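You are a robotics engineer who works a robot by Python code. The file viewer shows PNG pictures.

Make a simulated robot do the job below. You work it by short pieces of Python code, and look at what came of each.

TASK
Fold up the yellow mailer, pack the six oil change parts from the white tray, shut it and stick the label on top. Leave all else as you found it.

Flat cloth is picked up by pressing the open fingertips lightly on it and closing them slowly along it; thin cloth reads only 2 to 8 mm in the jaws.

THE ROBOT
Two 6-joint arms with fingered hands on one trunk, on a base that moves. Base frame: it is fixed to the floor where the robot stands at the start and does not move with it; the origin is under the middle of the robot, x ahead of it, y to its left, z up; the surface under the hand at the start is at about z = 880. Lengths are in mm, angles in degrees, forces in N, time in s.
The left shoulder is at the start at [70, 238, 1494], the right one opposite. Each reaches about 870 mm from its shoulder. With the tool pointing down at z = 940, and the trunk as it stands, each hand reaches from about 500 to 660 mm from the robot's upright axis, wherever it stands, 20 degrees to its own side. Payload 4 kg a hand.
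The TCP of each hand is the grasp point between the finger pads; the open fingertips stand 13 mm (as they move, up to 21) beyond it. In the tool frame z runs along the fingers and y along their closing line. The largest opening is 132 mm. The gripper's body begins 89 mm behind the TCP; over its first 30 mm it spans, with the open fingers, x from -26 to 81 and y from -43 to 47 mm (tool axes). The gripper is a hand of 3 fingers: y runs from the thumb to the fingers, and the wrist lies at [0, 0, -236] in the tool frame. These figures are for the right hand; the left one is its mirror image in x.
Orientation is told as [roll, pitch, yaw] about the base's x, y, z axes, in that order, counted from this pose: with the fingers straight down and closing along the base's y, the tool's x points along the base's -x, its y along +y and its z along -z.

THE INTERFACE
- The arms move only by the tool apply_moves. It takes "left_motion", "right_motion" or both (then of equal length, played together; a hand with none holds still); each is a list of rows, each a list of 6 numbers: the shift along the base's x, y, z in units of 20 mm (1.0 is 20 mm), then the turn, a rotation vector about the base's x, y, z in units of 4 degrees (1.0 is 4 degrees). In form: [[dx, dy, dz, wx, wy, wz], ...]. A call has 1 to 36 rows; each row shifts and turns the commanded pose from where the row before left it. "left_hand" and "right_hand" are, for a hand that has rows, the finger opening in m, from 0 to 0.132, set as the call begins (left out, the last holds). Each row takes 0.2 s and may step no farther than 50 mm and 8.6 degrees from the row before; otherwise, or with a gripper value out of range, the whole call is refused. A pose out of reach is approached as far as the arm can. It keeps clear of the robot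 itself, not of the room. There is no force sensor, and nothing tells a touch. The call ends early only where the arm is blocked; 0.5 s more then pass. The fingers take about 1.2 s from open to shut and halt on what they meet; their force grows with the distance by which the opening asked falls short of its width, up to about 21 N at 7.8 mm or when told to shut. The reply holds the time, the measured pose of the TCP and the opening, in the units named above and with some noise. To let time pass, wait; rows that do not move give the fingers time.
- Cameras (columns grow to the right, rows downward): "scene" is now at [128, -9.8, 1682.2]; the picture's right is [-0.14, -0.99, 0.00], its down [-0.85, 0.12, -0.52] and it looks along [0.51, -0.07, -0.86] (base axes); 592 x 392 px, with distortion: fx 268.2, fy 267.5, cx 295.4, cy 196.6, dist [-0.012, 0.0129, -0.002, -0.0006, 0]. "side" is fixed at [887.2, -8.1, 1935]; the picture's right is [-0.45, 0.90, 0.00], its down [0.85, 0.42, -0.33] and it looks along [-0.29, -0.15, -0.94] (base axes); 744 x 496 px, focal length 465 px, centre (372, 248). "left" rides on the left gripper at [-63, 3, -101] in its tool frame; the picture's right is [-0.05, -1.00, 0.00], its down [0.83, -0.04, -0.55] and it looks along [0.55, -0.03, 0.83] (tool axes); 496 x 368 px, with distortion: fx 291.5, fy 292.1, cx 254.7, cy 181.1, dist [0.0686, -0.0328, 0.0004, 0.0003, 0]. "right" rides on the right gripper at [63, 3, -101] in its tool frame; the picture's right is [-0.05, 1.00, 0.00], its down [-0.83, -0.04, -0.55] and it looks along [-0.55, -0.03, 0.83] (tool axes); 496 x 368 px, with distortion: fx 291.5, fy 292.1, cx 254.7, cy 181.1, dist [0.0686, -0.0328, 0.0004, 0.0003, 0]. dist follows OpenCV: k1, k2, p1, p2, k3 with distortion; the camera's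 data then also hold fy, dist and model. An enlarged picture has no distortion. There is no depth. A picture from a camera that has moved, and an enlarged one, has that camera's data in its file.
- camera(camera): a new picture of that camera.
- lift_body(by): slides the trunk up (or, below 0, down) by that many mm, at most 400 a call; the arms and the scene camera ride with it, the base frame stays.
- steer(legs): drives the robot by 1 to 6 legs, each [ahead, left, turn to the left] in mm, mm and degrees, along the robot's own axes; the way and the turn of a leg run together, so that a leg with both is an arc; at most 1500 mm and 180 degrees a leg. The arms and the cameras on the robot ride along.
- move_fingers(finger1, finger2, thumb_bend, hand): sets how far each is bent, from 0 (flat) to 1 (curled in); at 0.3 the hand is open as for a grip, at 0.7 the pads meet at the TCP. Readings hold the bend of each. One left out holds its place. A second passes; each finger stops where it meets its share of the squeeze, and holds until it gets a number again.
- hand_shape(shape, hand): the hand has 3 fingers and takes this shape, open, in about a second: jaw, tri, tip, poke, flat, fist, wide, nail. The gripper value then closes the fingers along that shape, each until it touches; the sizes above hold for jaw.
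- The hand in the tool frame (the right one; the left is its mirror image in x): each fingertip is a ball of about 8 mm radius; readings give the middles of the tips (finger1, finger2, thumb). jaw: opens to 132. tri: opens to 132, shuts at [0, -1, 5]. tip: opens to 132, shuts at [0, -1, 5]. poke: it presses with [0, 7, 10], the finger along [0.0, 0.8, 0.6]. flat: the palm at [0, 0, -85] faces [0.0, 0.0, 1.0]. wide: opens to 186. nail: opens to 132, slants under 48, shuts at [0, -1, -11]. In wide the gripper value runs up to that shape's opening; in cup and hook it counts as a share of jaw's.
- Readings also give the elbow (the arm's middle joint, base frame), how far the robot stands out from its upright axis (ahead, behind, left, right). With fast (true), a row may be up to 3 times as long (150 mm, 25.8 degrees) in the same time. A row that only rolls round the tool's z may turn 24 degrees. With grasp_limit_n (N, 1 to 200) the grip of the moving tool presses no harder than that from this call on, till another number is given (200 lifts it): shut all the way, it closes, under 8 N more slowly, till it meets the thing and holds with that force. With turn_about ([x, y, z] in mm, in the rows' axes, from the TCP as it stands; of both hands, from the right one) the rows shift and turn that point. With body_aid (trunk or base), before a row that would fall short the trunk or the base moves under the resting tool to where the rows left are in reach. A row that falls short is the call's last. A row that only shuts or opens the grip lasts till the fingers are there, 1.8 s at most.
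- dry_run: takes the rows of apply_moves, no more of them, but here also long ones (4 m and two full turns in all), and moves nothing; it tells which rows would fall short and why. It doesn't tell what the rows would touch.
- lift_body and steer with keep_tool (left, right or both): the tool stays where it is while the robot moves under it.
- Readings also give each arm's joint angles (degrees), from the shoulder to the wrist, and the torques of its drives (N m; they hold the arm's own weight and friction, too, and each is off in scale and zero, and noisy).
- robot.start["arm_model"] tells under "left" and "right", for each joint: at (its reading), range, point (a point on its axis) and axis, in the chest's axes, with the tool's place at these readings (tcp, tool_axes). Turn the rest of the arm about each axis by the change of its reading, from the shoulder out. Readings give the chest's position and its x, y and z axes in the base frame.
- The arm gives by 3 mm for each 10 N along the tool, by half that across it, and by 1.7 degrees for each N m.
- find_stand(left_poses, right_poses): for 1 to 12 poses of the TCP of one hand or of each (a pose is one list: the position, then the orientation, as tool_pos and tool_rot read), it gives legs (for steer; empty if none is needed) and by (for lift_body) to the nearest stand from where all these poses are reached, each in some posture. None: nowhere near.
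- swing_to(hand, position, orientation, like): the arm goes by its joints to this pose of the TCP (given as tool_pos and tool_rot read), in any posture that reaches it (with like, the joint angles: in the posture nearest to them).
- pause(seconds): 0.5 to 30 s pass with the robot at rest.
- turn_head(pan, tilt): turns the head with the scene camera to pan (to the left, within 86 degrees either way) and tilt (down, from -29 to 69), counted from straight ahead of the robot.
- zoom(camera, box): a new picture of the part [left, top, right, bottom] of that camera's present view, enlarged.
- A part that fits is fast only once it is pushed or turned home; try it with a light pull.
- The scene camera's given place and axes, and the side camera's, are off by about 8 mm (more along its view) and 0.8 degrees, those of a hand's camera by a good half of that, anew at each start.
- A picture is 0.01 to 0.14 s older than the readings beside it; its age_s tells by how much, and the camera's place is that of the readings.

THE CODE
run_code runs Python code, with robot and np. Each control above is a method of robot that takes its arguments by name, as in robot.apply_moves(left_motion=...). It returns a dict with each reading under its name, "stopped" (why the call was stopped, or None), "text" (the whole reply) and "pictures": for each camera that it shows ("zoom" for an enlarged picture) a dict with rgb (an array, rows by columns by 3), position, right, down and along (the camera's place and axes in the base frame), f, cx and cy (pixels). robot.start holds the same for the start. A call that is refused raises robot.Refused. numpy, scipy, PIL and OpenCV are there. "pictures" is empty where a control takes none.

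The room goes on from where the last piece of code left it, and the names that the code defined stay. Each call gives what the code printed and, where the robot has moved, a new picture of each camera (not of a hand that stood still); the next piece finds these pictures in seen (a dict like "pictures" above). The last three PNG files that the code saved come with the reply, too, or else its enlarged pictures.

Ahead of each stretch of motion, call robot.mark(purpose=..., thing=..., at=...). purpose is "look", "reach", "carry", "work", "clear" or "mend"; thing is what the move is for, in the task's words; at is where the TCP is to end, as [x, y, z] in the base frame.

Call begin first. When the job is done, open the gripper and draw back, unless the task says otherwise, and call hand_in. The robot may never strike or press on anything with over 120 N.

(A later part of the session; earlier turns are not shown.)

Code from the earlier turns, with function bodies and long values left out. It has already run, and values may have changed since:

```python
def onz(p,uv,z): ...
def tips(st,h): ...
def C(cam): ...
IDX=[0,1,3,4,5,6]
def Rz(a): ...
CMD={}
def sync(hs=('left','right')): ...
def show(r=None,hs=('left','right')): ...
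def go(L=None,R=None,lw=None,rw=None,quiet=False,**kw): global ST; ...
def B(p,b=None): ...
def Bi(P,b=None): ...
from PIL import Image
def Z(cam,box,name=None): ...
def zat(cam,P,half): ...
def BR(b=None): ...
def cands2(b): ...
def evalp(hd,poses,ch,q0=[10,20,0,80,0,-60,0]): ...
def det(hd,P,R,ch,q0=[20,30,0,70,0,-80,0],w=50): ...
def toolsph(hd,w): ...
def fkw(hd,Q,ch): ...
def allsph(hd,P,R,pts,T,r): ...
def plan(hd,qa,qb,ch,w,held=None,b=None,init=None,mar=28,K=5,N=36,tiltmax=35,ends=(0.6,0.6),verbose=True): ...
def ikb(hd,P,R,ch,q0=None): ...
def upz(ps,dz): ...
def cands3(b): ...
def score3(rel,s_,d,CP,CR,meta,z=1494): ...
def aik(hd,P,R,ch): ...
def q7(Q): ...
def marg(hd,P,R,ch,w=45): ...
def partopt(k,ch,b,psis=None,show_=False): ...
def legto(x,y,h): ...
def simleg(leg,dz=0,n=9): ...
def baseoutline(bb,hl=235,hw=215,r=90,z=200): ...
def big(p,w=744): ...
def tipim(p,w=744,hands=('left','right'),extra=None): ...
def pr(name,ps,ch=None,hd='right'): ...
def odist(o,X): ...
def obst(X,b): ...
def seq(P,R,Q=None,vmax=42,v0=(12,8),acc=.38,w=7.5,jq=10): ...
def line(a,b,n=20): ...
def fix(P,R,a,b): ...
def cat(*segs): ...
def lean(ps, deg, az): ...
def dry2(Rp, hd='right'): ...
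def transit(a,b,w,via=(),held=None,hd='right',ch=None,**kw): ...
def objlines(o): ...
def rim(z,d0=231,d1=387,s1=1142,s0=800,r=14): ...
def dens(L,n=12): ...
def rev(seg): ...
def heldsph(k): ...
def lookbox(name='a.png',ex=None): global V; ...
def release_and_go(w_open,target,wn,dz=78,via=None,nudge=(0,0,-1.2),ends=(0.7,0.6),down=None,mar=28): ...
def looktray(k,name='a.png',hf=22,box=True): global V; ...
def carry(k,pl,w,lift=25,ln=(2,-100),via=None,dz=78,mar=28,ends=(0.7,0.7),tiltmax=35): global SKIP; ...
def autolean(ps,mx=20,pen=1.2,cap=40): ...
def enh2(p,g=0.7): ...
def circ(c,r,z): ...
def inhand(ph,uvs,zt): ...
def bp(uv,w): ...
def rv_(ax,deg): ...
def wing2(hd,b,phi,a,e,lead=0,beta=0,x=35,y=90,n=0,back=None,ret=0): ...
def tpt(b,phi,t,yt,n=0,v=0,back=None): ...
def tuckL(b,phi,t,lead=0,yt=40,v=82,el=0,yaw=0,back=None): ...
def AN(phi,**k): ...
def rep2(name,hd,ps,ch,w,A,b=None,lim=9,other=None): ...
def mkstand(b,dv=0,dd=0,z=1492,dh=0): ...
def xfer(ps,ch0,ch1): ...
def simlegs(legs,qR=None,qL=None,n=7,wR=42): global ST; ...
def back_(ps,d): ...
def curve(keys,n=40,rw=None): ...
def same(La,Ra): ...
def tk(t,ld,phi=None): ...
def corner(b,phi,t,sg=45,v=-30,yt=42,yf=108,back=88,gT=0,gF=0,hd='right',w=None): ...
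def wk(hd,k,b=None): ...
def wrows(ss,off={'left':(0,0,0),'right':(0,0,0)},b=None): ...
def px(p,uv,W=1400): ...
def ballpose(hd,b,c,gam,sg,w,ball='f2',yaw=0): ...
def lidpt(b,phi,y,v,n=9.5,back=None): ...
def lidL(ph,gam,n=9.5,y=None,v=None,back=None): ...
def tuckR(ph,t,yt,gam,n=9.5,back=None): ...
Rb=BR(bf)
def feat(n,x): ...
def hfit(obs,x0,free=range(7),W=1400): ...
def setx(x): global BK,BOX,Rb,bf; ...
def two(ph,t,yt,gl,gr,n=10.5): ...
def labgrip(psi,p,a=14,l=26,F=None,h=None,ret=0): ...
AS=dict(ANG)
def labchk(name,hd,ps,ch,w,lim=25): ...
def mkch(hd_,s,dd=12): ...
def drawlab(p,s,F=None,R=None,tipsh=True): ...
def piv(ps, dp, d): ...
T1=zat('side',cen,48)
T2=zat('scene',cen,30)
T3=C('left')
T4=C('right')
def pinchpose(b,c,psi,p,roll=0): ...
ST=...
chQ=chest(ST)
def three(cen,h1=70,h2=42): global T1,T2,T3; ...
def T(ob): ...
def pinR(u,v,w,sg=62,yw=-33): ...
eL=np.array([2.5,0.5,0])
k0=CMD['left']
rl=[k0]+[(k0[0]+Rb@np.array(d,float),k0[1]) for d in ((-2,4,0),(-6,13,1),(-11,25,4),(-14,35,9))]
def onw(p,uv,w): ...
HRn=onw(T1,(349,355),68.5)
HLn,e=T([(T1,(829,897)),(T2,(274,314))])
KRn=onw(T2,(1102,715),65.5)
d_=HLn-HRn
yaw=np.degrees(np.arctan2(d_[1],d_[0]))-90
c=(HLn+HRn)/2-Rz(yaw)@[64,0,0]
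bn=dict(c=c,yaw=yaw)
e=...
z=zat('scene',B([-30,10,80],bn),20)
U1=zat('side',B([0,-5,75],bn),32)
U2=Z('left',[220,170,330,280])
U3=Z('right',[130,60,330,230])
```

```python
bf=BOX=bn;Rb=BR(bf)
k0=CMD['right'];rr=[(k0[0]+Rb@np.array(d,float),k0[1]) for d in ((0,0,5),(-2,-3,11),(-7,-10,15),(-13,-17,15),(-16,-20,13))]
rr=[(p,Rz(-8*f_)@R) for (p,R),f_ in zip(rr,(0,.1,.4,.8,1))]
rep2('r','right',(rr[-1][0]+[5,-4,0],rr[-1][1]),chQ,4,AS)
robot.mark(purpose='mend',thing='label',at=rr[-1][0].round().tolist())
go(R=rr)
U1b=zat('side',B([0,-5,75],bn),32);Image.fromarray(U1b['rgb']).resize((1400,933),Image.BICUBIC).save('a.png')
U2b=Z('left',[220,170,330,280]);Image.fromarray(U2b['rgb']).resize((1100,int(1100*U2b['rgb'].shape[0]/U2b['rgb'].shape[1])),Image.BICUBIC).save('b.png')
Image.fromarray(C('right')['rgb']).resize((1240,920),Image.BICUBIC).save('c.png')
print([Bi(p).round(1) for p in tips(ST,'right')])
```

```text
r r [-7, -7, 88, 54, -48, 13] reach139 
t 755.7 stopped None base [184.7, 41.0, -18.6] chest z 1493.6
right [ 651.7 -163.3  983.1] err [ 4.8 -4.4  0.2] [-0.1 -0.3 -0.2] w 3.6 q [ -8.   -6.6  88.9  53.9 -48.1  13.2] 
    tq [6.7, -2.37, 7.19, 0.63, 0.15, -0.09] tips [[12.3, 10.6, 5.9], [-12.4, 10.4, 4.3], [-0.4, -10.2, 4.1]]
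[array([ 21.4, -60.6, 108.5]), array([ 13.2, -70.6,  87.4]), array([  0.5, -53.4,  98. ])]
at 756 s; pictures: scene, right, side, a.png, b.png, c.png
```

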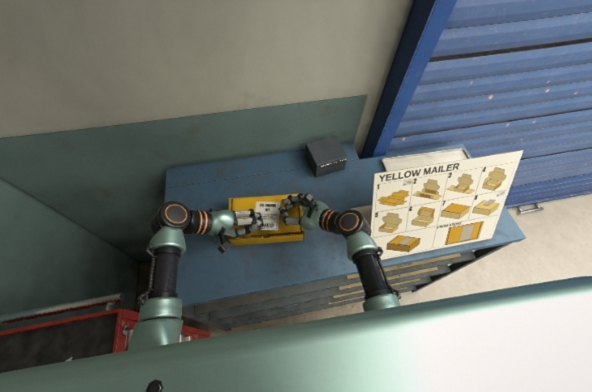

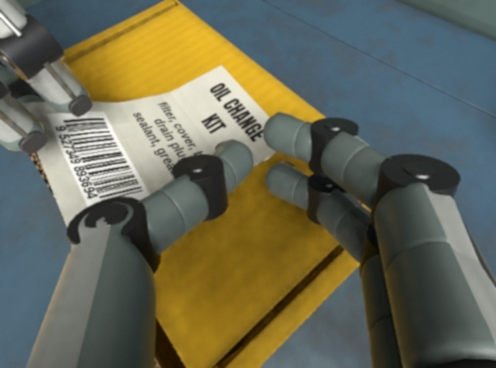

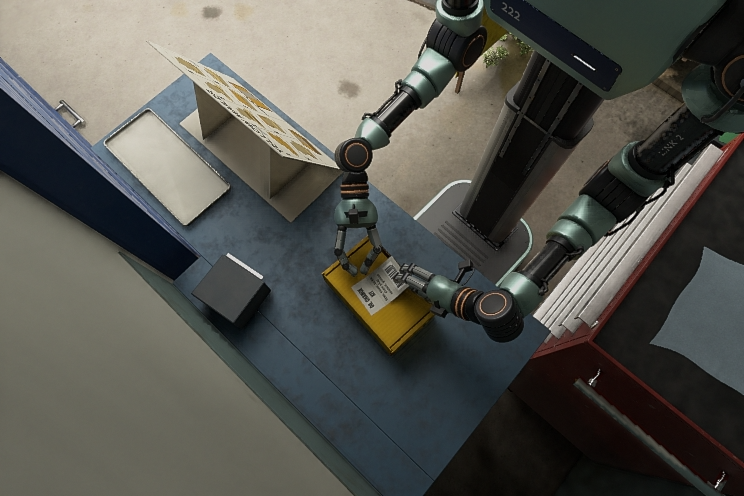

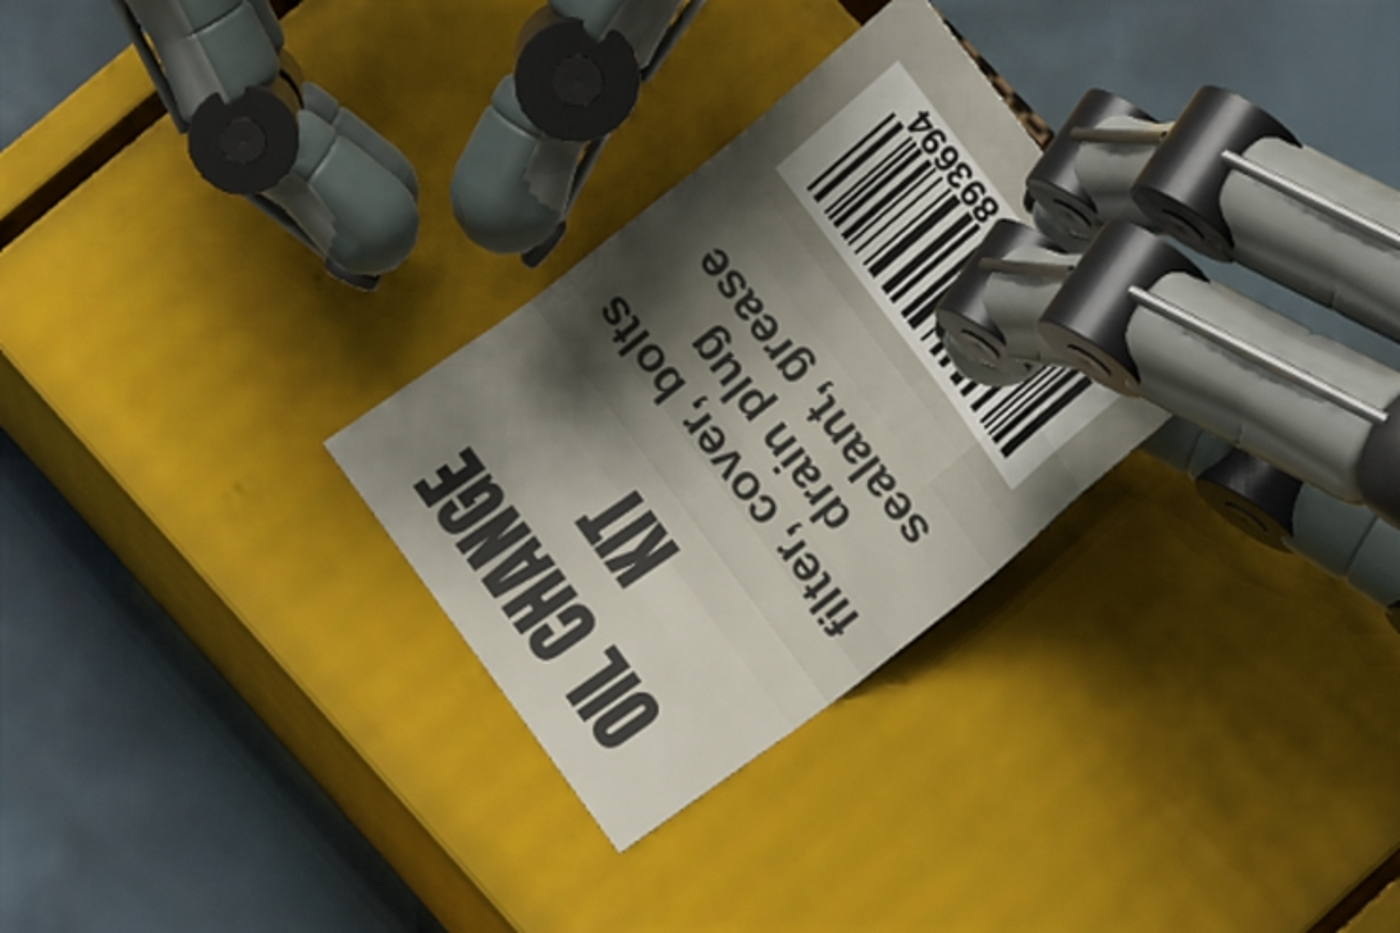

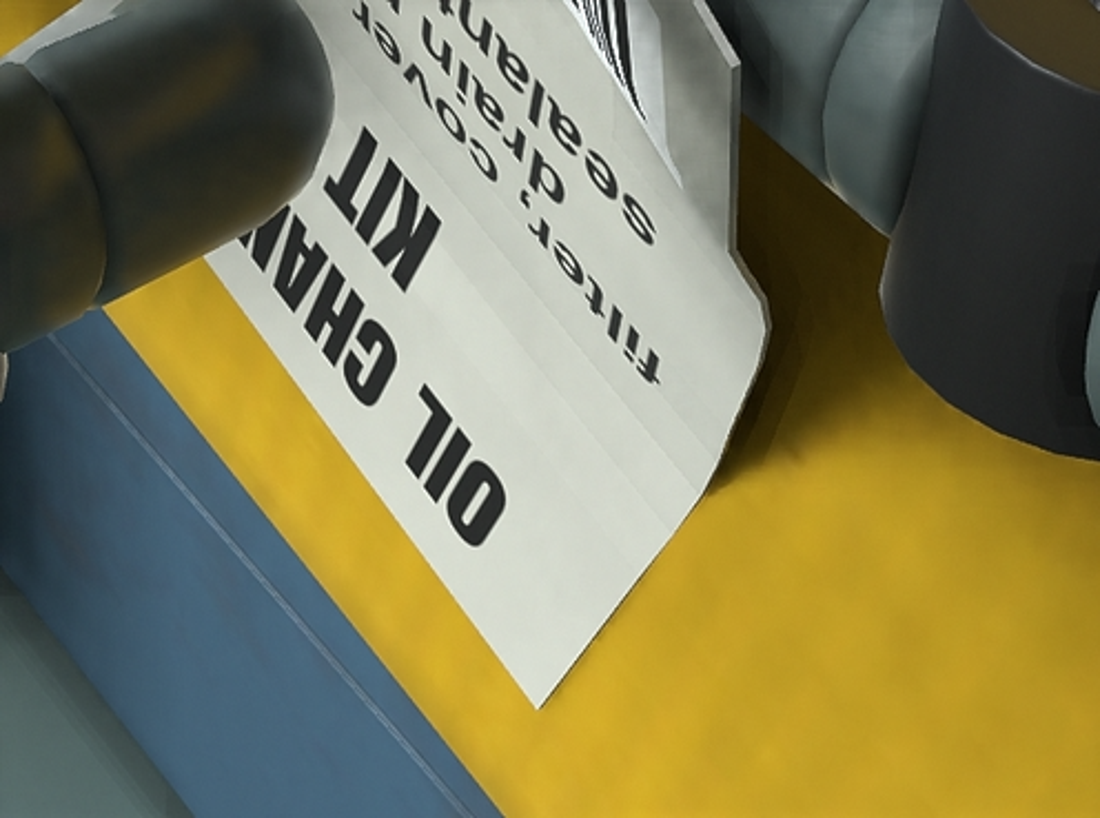

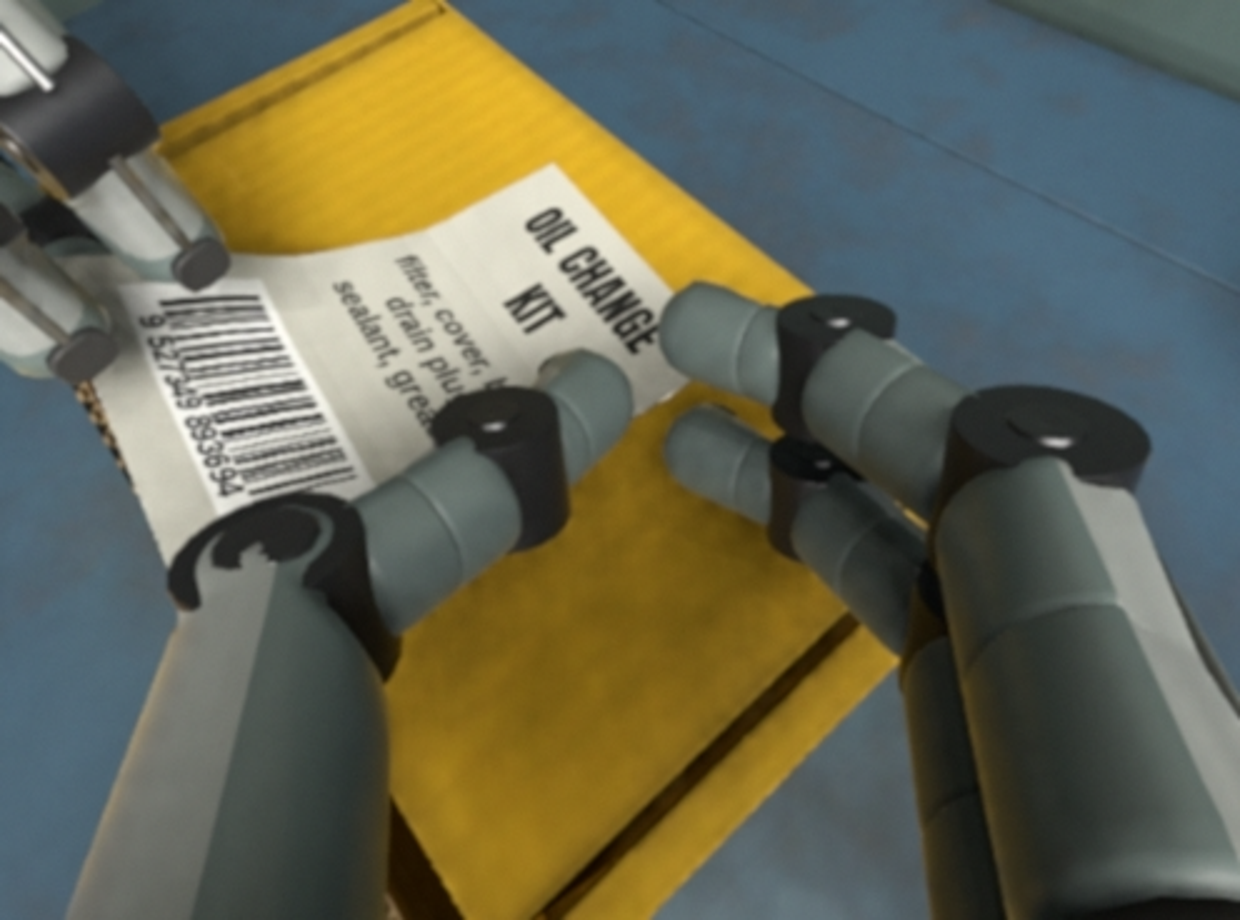

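```python
import inspect
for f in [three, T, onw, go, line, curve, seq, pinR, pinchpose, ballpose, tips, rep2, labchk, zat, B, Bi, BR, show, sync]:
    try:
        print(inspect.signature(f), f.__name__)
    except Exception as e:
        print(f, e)
print(bf)
cen=B(bf,-20,0,80) if False else None
```

```text
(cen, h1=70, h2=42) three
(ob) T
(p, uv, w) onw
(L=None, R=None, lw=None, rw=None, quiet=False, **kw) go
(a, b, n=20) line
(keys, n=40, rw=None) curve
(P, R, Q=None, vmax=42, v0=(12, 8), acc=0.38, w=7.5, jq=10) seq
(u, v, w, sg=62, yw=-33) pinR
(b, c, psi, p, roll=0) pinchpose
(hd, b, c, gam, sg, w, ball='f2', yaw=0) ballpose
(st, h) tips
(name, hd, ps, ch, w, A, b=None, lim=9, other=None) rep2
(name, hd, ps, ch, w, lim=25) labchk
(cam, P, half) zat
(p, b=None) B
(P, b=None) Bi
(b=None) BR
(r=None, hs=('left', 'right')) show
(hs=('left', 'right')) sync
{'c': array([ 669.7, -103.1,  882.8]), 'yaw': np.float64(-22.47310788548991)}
at 756 s; pictures: none, as the robot has not moved
```

```python
three(B([-15,0,75],bf),100,70)
```

```text
at 756 s; pictures: a.png, b.png, c.png
```

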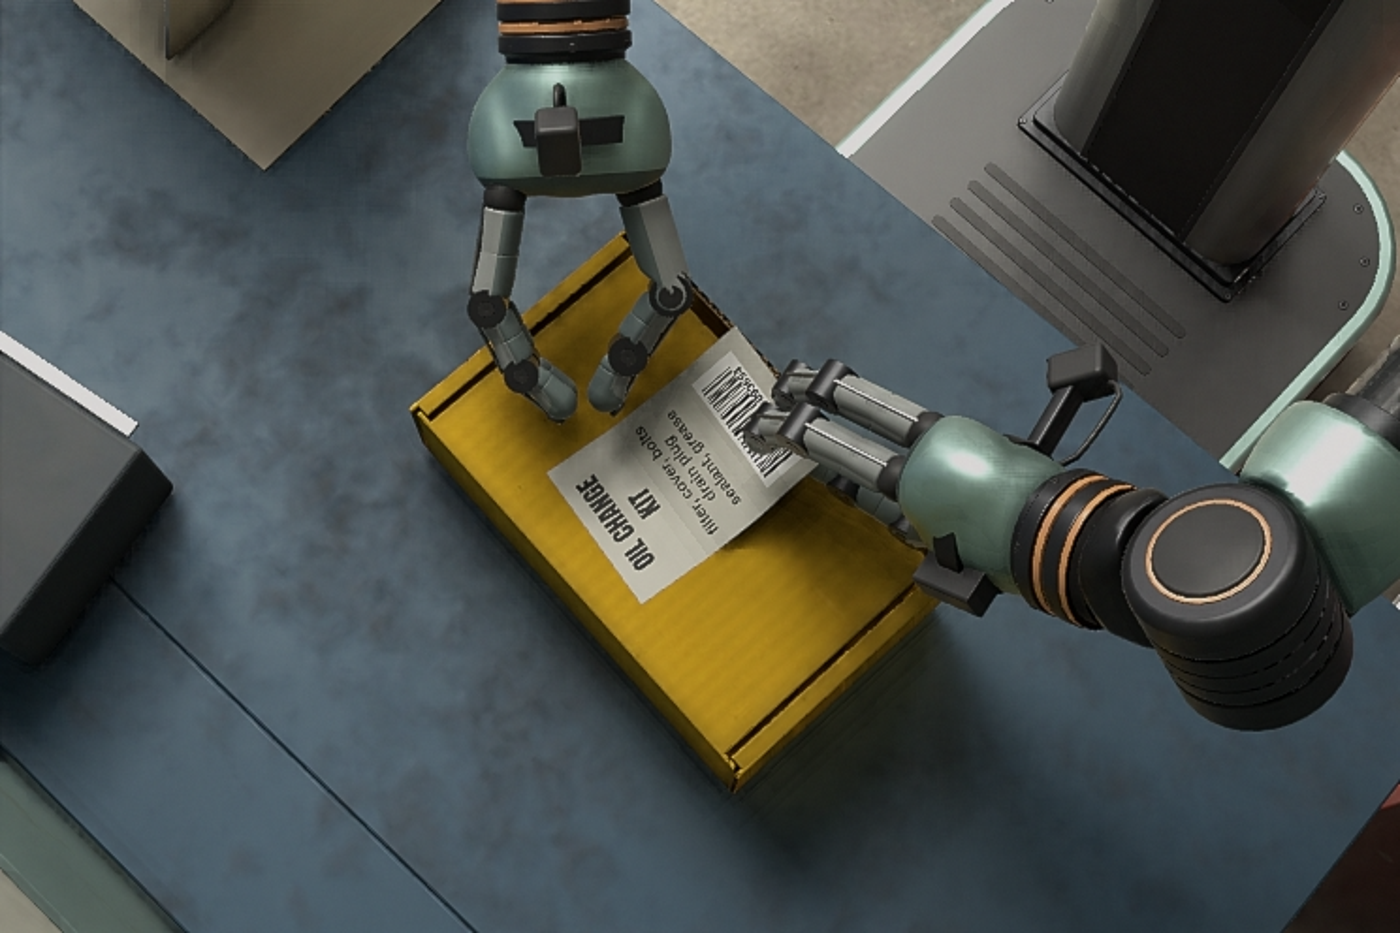

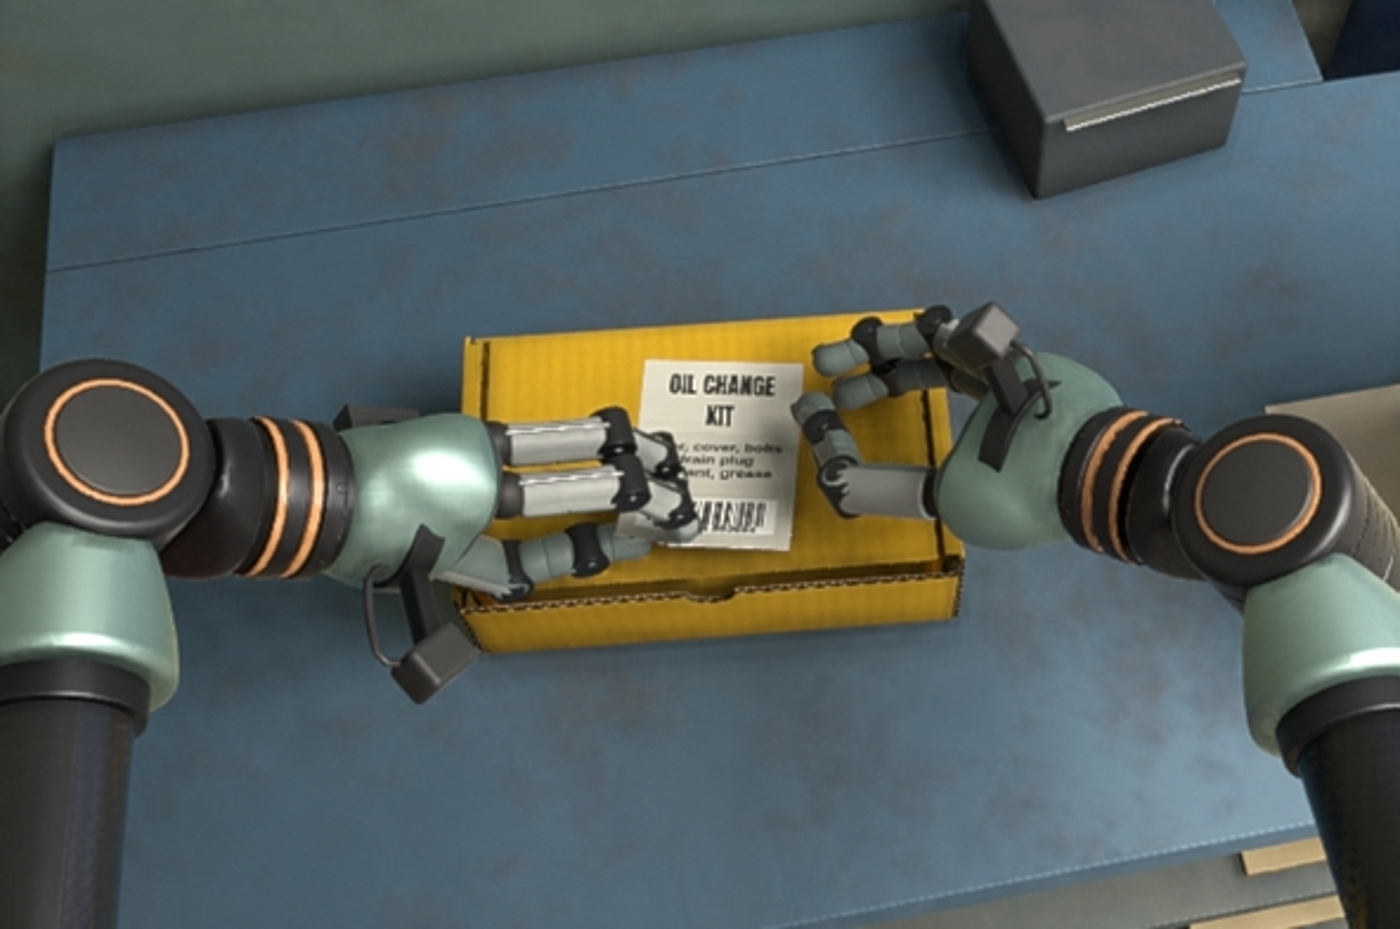

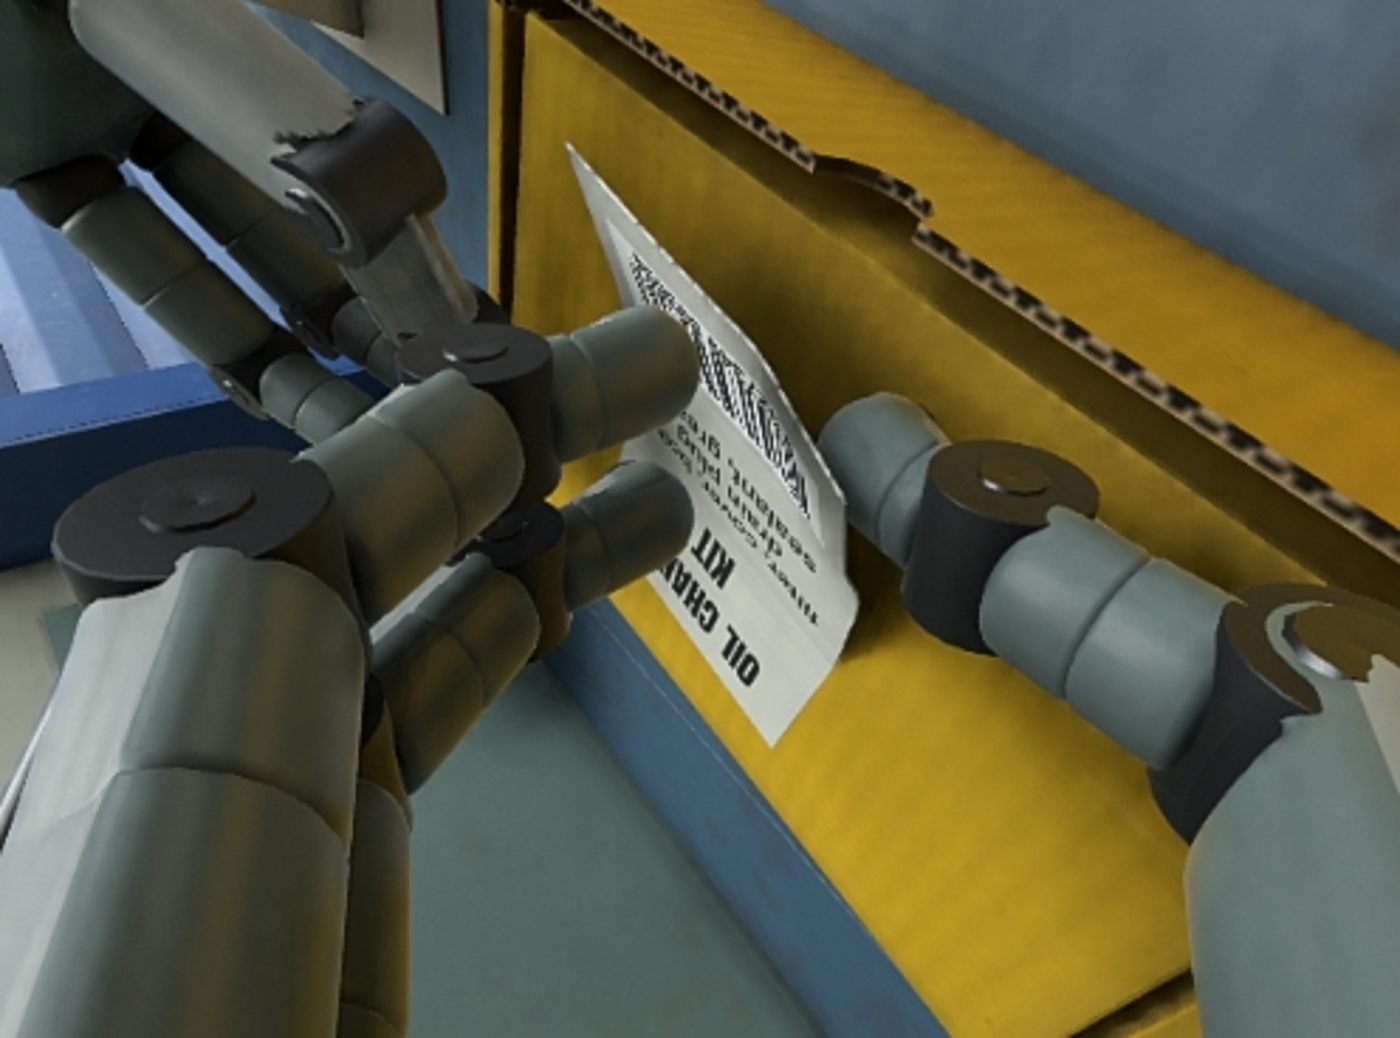

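```python
def TB(ob):
    r=T(ob); P=r[0] if isinstance(r,tuple) else r
    return Bi(P,bf).round(1), (r[1] if isinstance(r,tuple) else None)
print('BL',TB([(T1,(642,602)),(T2,(646,359)),(T3,(773,745))]))
print('BR',TB([(T1,(549,472)),(T2,(803,365))]))
print('FR',TB([(T1,(733,328)),(T2,(789,550)),(T3,(567,143))]))
print('FL',TB([(T2,(615,537)),(T3,(845,500))]))
for n,p,uv,w in [('BL',T1,(642,602),68),('BL',T2,(646,359),68),('BL',T3,(773,745),68),('BR',T1,(549,472),68),('BR',T2,(803,365),68),
   ('lidBL',T1,(728,762),68.5),('lidBL',T2,(488,340),68.5),('lidBR',T1,(428,415),68.5),('lidF',T3,(530,12),65.5),('lidF',T3,(900,248),65.5),('lidF',T3,(1260,560),65.5),('lidF',T2,(800,574),65.5),('lidF',T2,(640,585),65.5),('wall',T3,(1100,362),69.5),('wall',T2,(800,583),69.5)]:
    print(n,Bi(onw(p,uv,w),bf).round(1))
r4=C('right');Image.fromarray(r4['rgb']).resize((1400,int(1400*368/496)),Image.BICUBIC).save('d.png')
zl=robot.zoom(camera='left',box=[240,90,380,250])['pictures']['zoom'];Image.fromarray(zl['rgb']).resize((1000,int(1000*zl['rgb'].shape[0]/zl['rgb'].shape[1])),Image.BICUBIC).save('e.png')
```

```text
BL (array([46.8, 26.5, 71.8]), [0.7, 0.3, 0.4])
BR (array([ 38.8, -48.3,  69.7]), [0.5, 0.5])
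FR (array([-67.2, -37.8,  97.7]), [1.0, 1.6, 1.2])
FL (array([-60.1,  36.9, 106.1]), [0.8, 0.8])
BL [46.4 26.6 68. ]
BL [48.9 26.7 68. ]
BL [53.5 24.2 68. ]
BR [ 38.4 -48.2  68. ]
BR [ 39.9 -48.8  68. ]
lidBL [ 65.5 106.3  68.5]
lidBL [ 64.9 102.8  68.5]
lidBR [  63.2 -106.9   68.5]
lidF [ -61.2 -108.1   65.5]
lidF [-66.8   4.7  65.5]
lidF [-60.1  69.4  65.5]
lidF [-67.  -41.8  65.5]
lidF [-66.9  30.4  65.5]
wall [-71.5  41.5  69.5]
wall [-73.1 -41.6  69.5]
at 756 s; pictures: d.png, e.png
```

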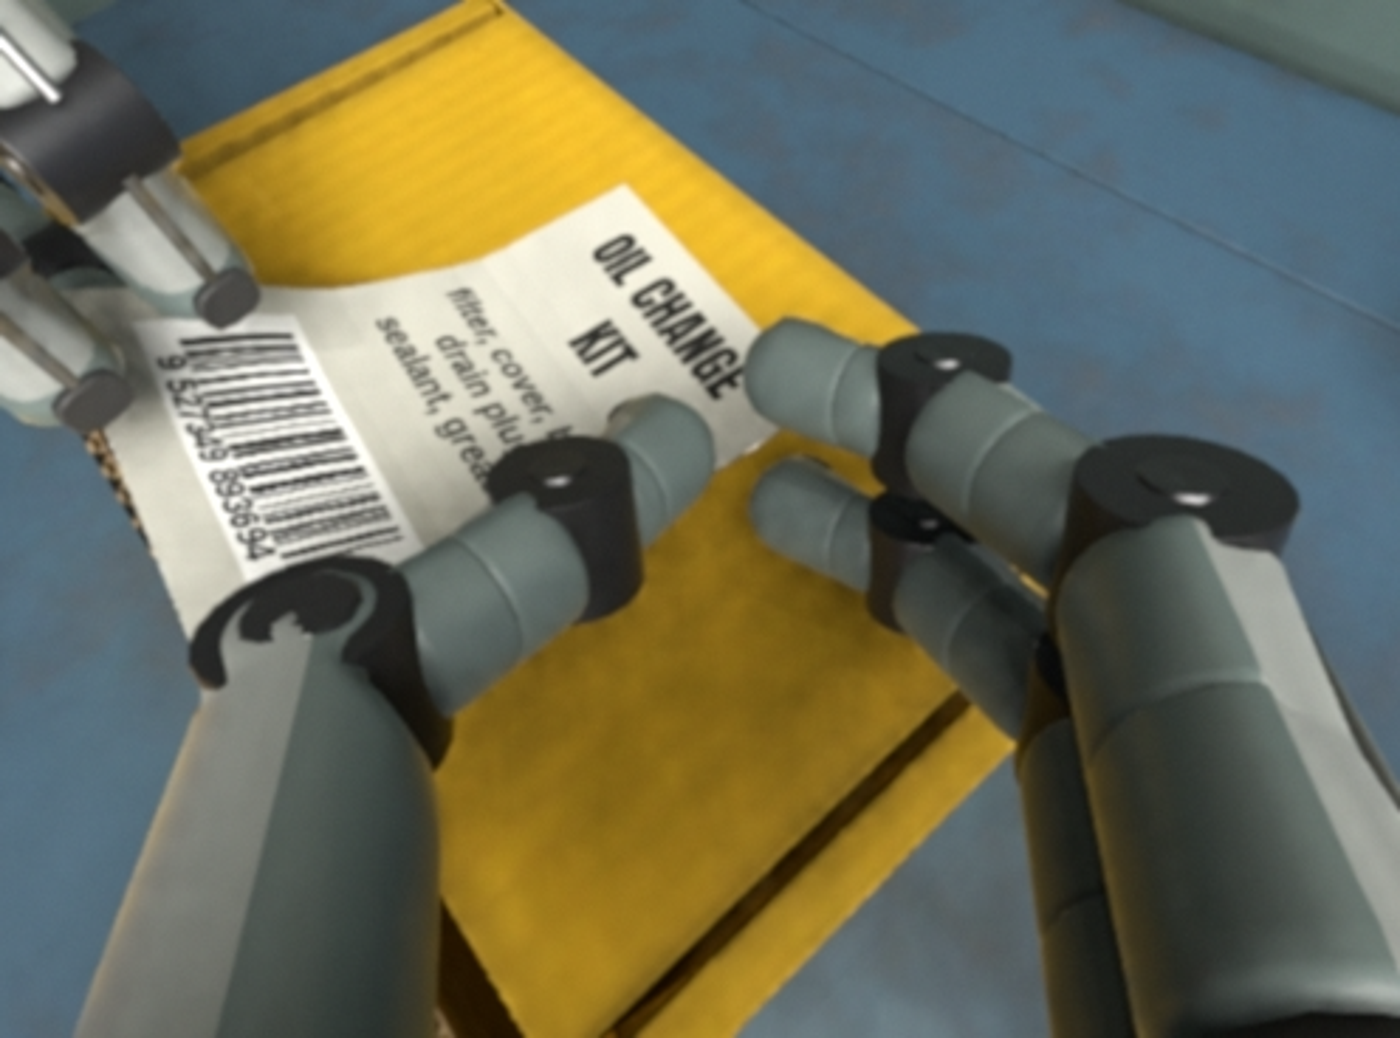

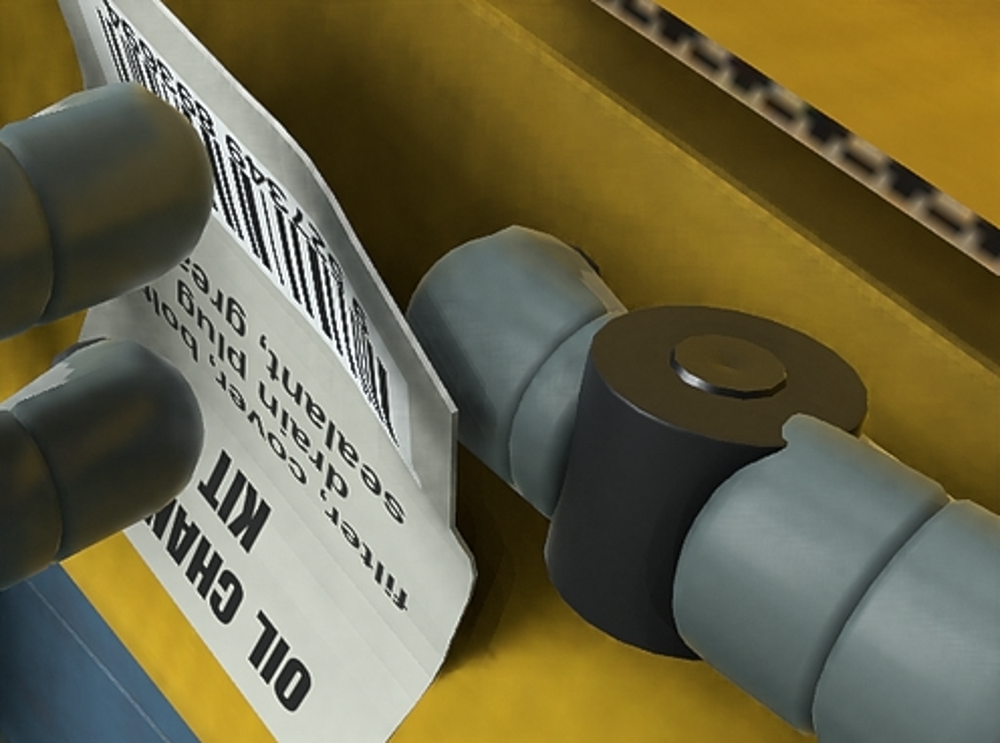

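```python
P0,R0r=CMD['right'];PL0,RL0=CMD['left']
old=(T1,T2,T3)
rr=[(P0+np.array([0,0,-d]),R0r) for d in (5,10,13.5,16)]
ll=[(PL0+Rb@(np.array([7,-4,1.5])*s),RL0) for s in (.2,.5,.8,1)]
robot.mark(purpose='mend',thing='label',at=ll[-1][0].round().tolist())
go(L=ll,R=rr)
print(Bi(tips(ST,'left'),bf).round(1),Bi(tips(ST,'right'),bf).round(1))
three(B([-15,0,75],bf),100,70)
```

```text
t 757.7 stopped None base [184.7, 41.0, -18.6] chest z 1492.6
left [636.4 -67.4 985.9] err [ 2.7 -1.4 -1.1] [ 0.6  0.3 -0.1] w 17.1 q [  2.9  -2.1  85.8  48.2 -81.6 -84.3] 
    tq [7.81, 0.15, 5.66, 0.54, 0.04, 0.1] tips [[-12.4, 15.6, 5.8], [11.7, 16.5, 4.6], [0.0, -16.2, 3.5]]
right [ 652.6 -162.6  972.5] err [ 5.7 -3.7  5.6] [-0.1 -0.9 -0.3] w 3.6 q [ -7.2  -6.4  85.6  56.5 -46.4   9.9] 
    tq [2.46, -1.14, 2.8, -0.36, -0.26, 0.07] tips [[12.3, 10.6, 5.9], [-12.4, 9.1, 4.8], [-0.4, -10.2, 4.1]]
[[-53.1   3.4 111.5]
 [-29.7   9.4 112.8]
 [-46.4  27.6  88.4]] [[ 21.9 -59.6  98. ]
 [ 13.2 -68.4  76.6]
 [  1.1 -52.4  87.4]]
at 758 s; pictures: scene, right, left, side, a.png, b.png, c.png
```

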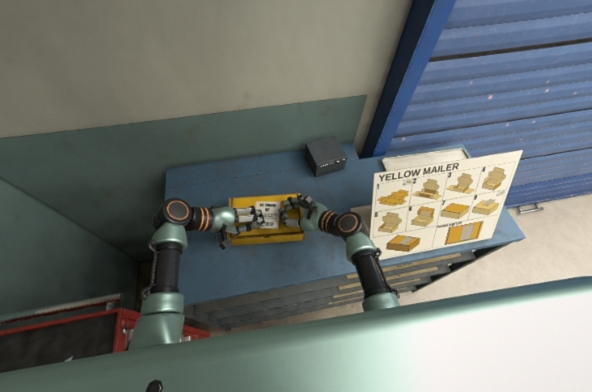

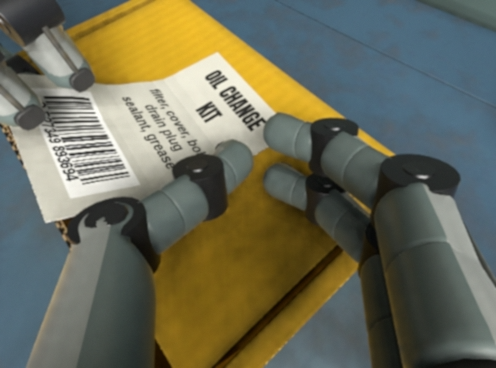

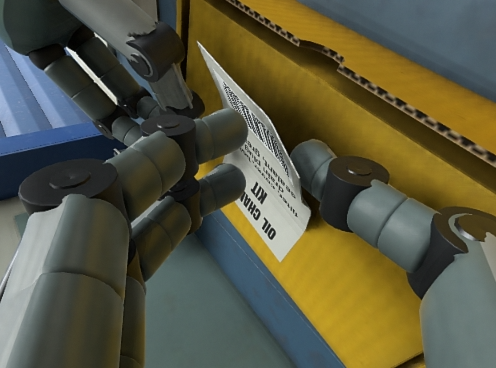

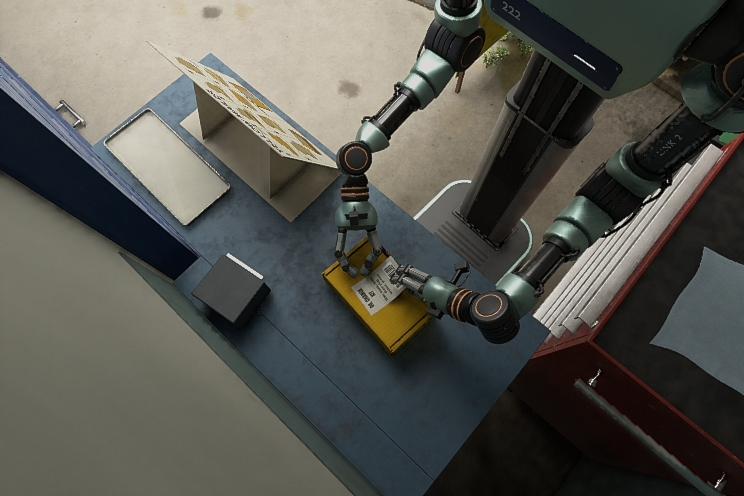

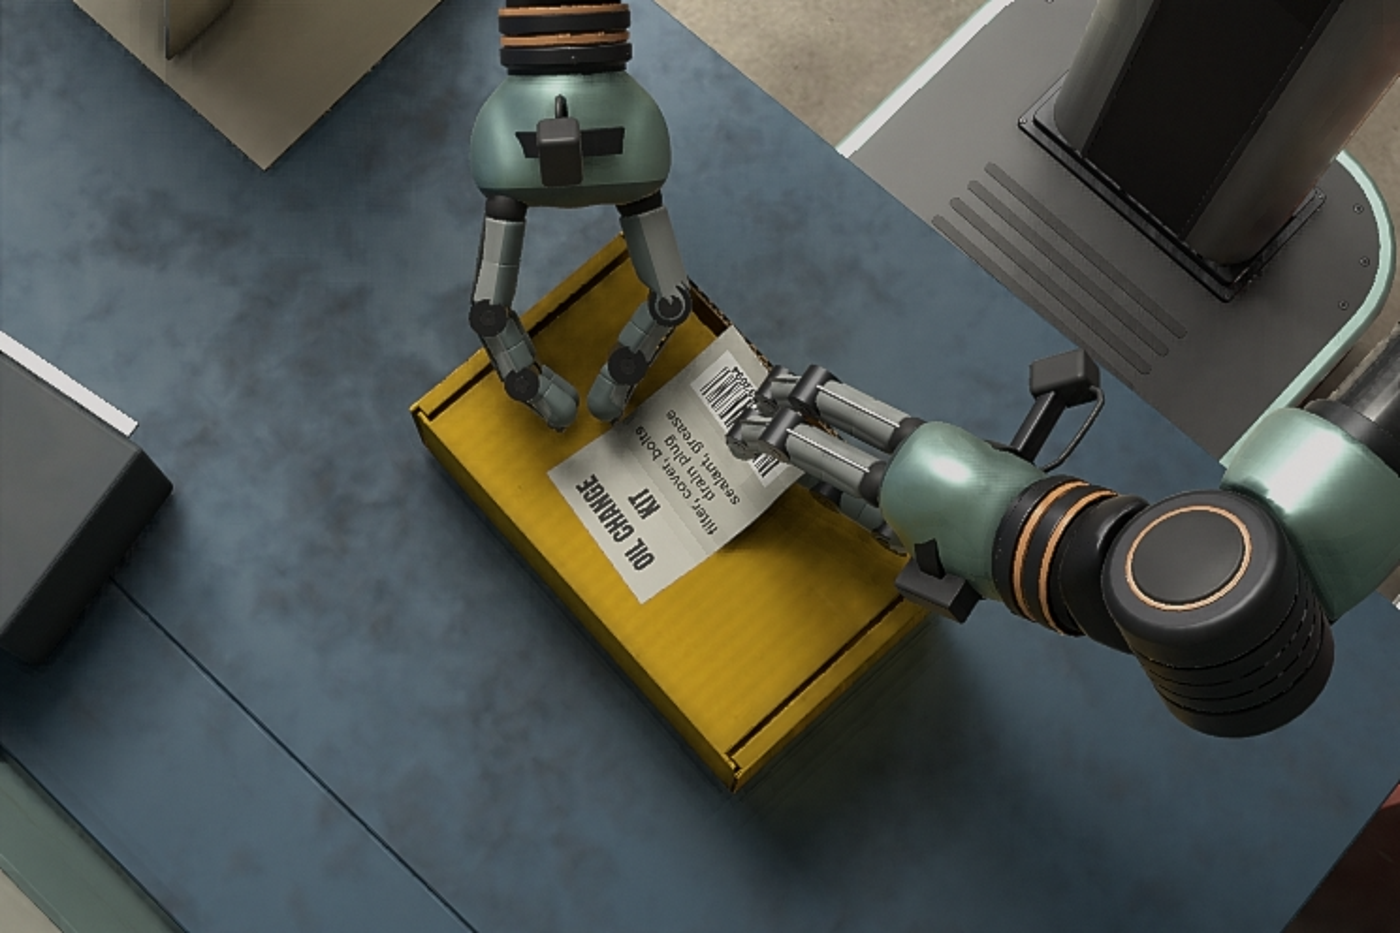

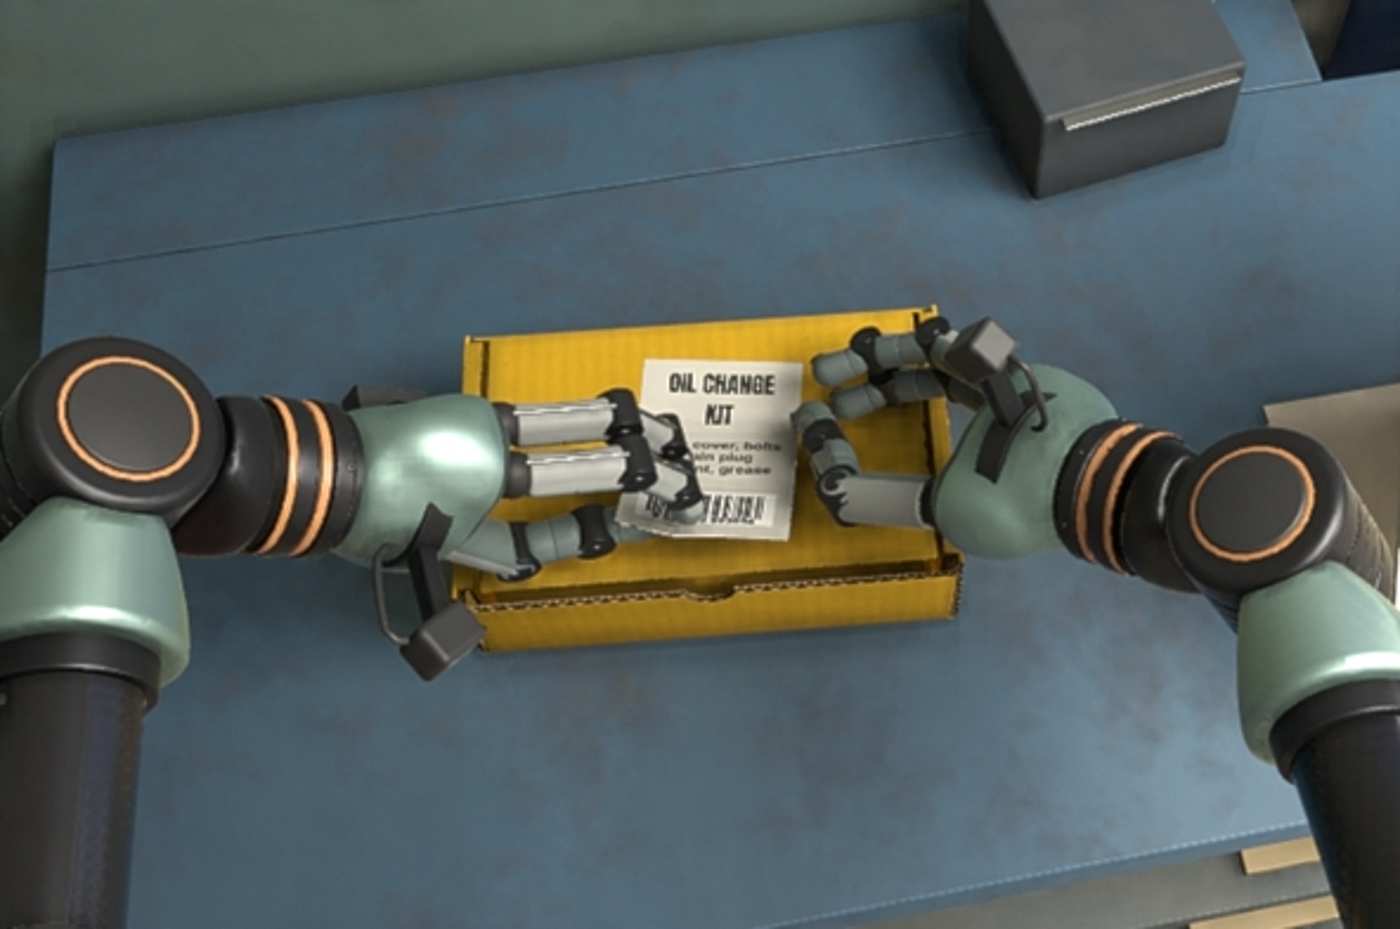

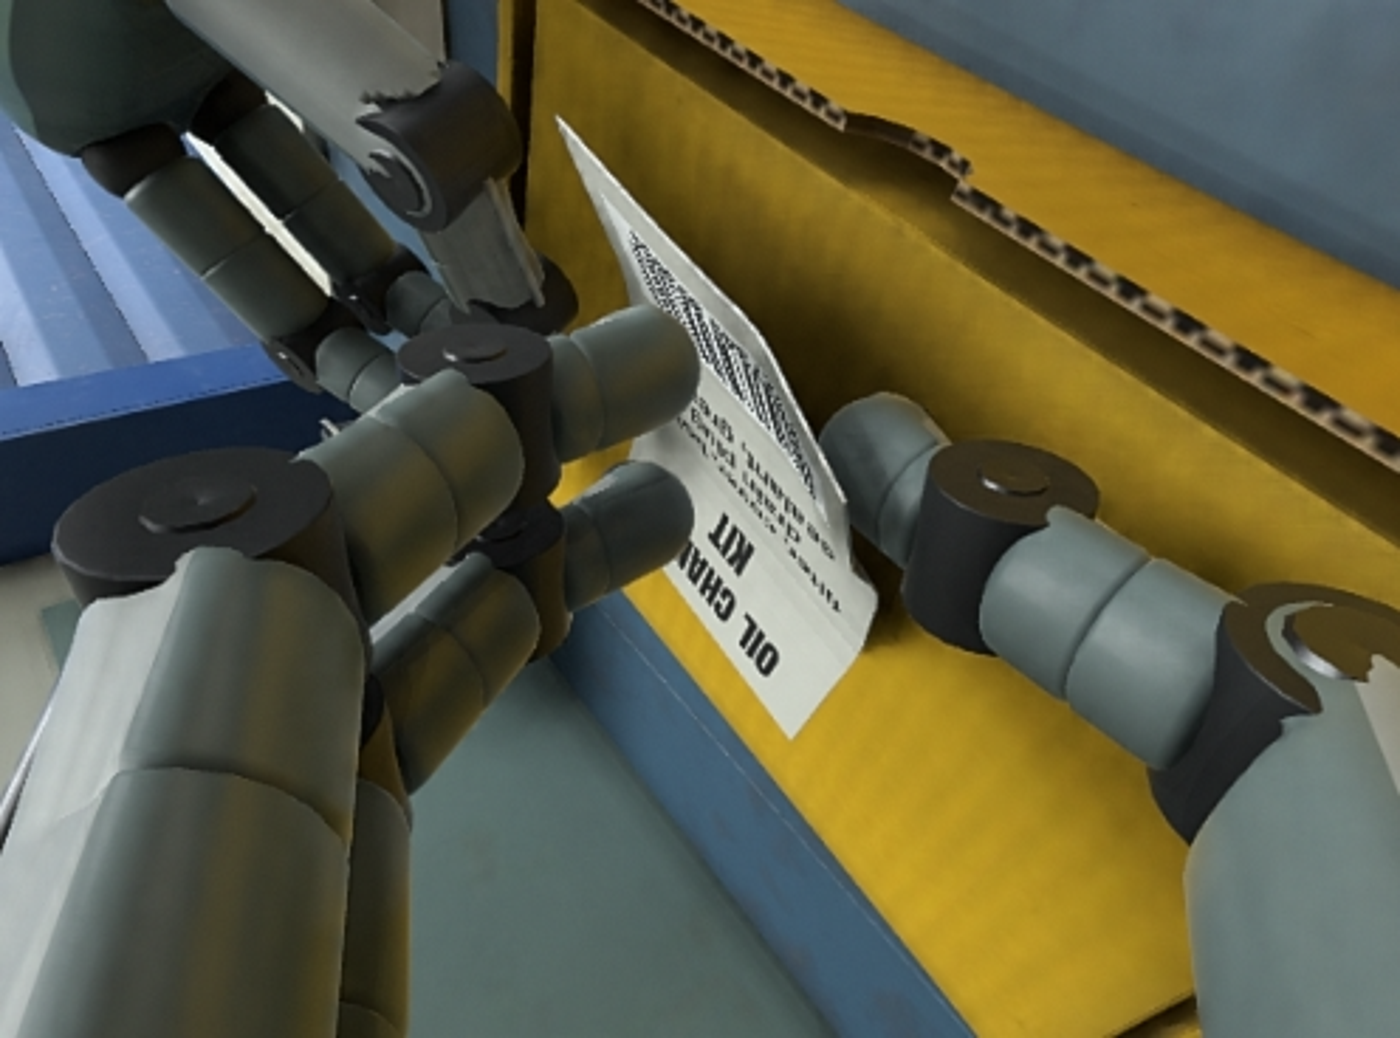

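```python
PL0,RL0=CMD['left']
tq0=np.array(ST['left_joint torques'])[IDX]
ll=[(PL0+Rb@np.array(d,float),RL0) for d in ((1,0.3,4),(4,1,10),(7,1.7,15),(8,2,17))]
robot.mark(purpose='mend',thing='label',at=ll[-1][0].round().tolist())
go(L=ll)
print(Bi(tips(ST,'left'),bf).round(1),Bi(tips(ST,'right'),bf).round(1))
def four(cen=(-15,0,80)):
    global T1,T2,T3,T4
    cen=B(cen,bf);T1=zat('side',cen,45);T2=zat('scene',cen,30);T3=C('left');T4=C('right')
    im=lambda p,w:Image.fromarray(p['rgb']).resize((w,int(w*p['rgb'].shape[0]/p['rgb'].shape[1])),Image.BICUBIC)
    a=im(T1,700);b=im(T2,700);W=Image.new('RGB',(1400,max(a.size[1],b.size[1])));W.paste(a,(0,0));W.paste(b,(700,0));W.save('a.png');im(T3,1400).save('b.png');im(T4,1400).save('c.png')
four()
```

```text
t 759.0 stopped None base [184.7, 41.0, -18.6] chest z 1492.6
left [ 646.3  -68.2 1004.6] err [ 4.4 -1.   0.6] [ 0.6  0.3 -0.1] w 17.1 q [  4.1  -1.9  87.6  48.1 -83.6 -82. ] 
    tq [7.75, -0.38, 6.29, 0.71, 0.12, 0.01] tips [[-12.4, 15.6, 5.8], [11.7, 16.5, 4.6], [0.0, -16.2, 3.5]]
[[-43.6   6.4 130.2]
 [-20.3  12.5 131.5]
 [-36.9  30.7 107.1]] [[ 21.8 -59.5  98. ]
 [ 13.  -68.3  76.6]
 [  1.  -52.3  87.4]]
at 759 s; pictures: scene, left, side, a.png, b.png, c.png
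```

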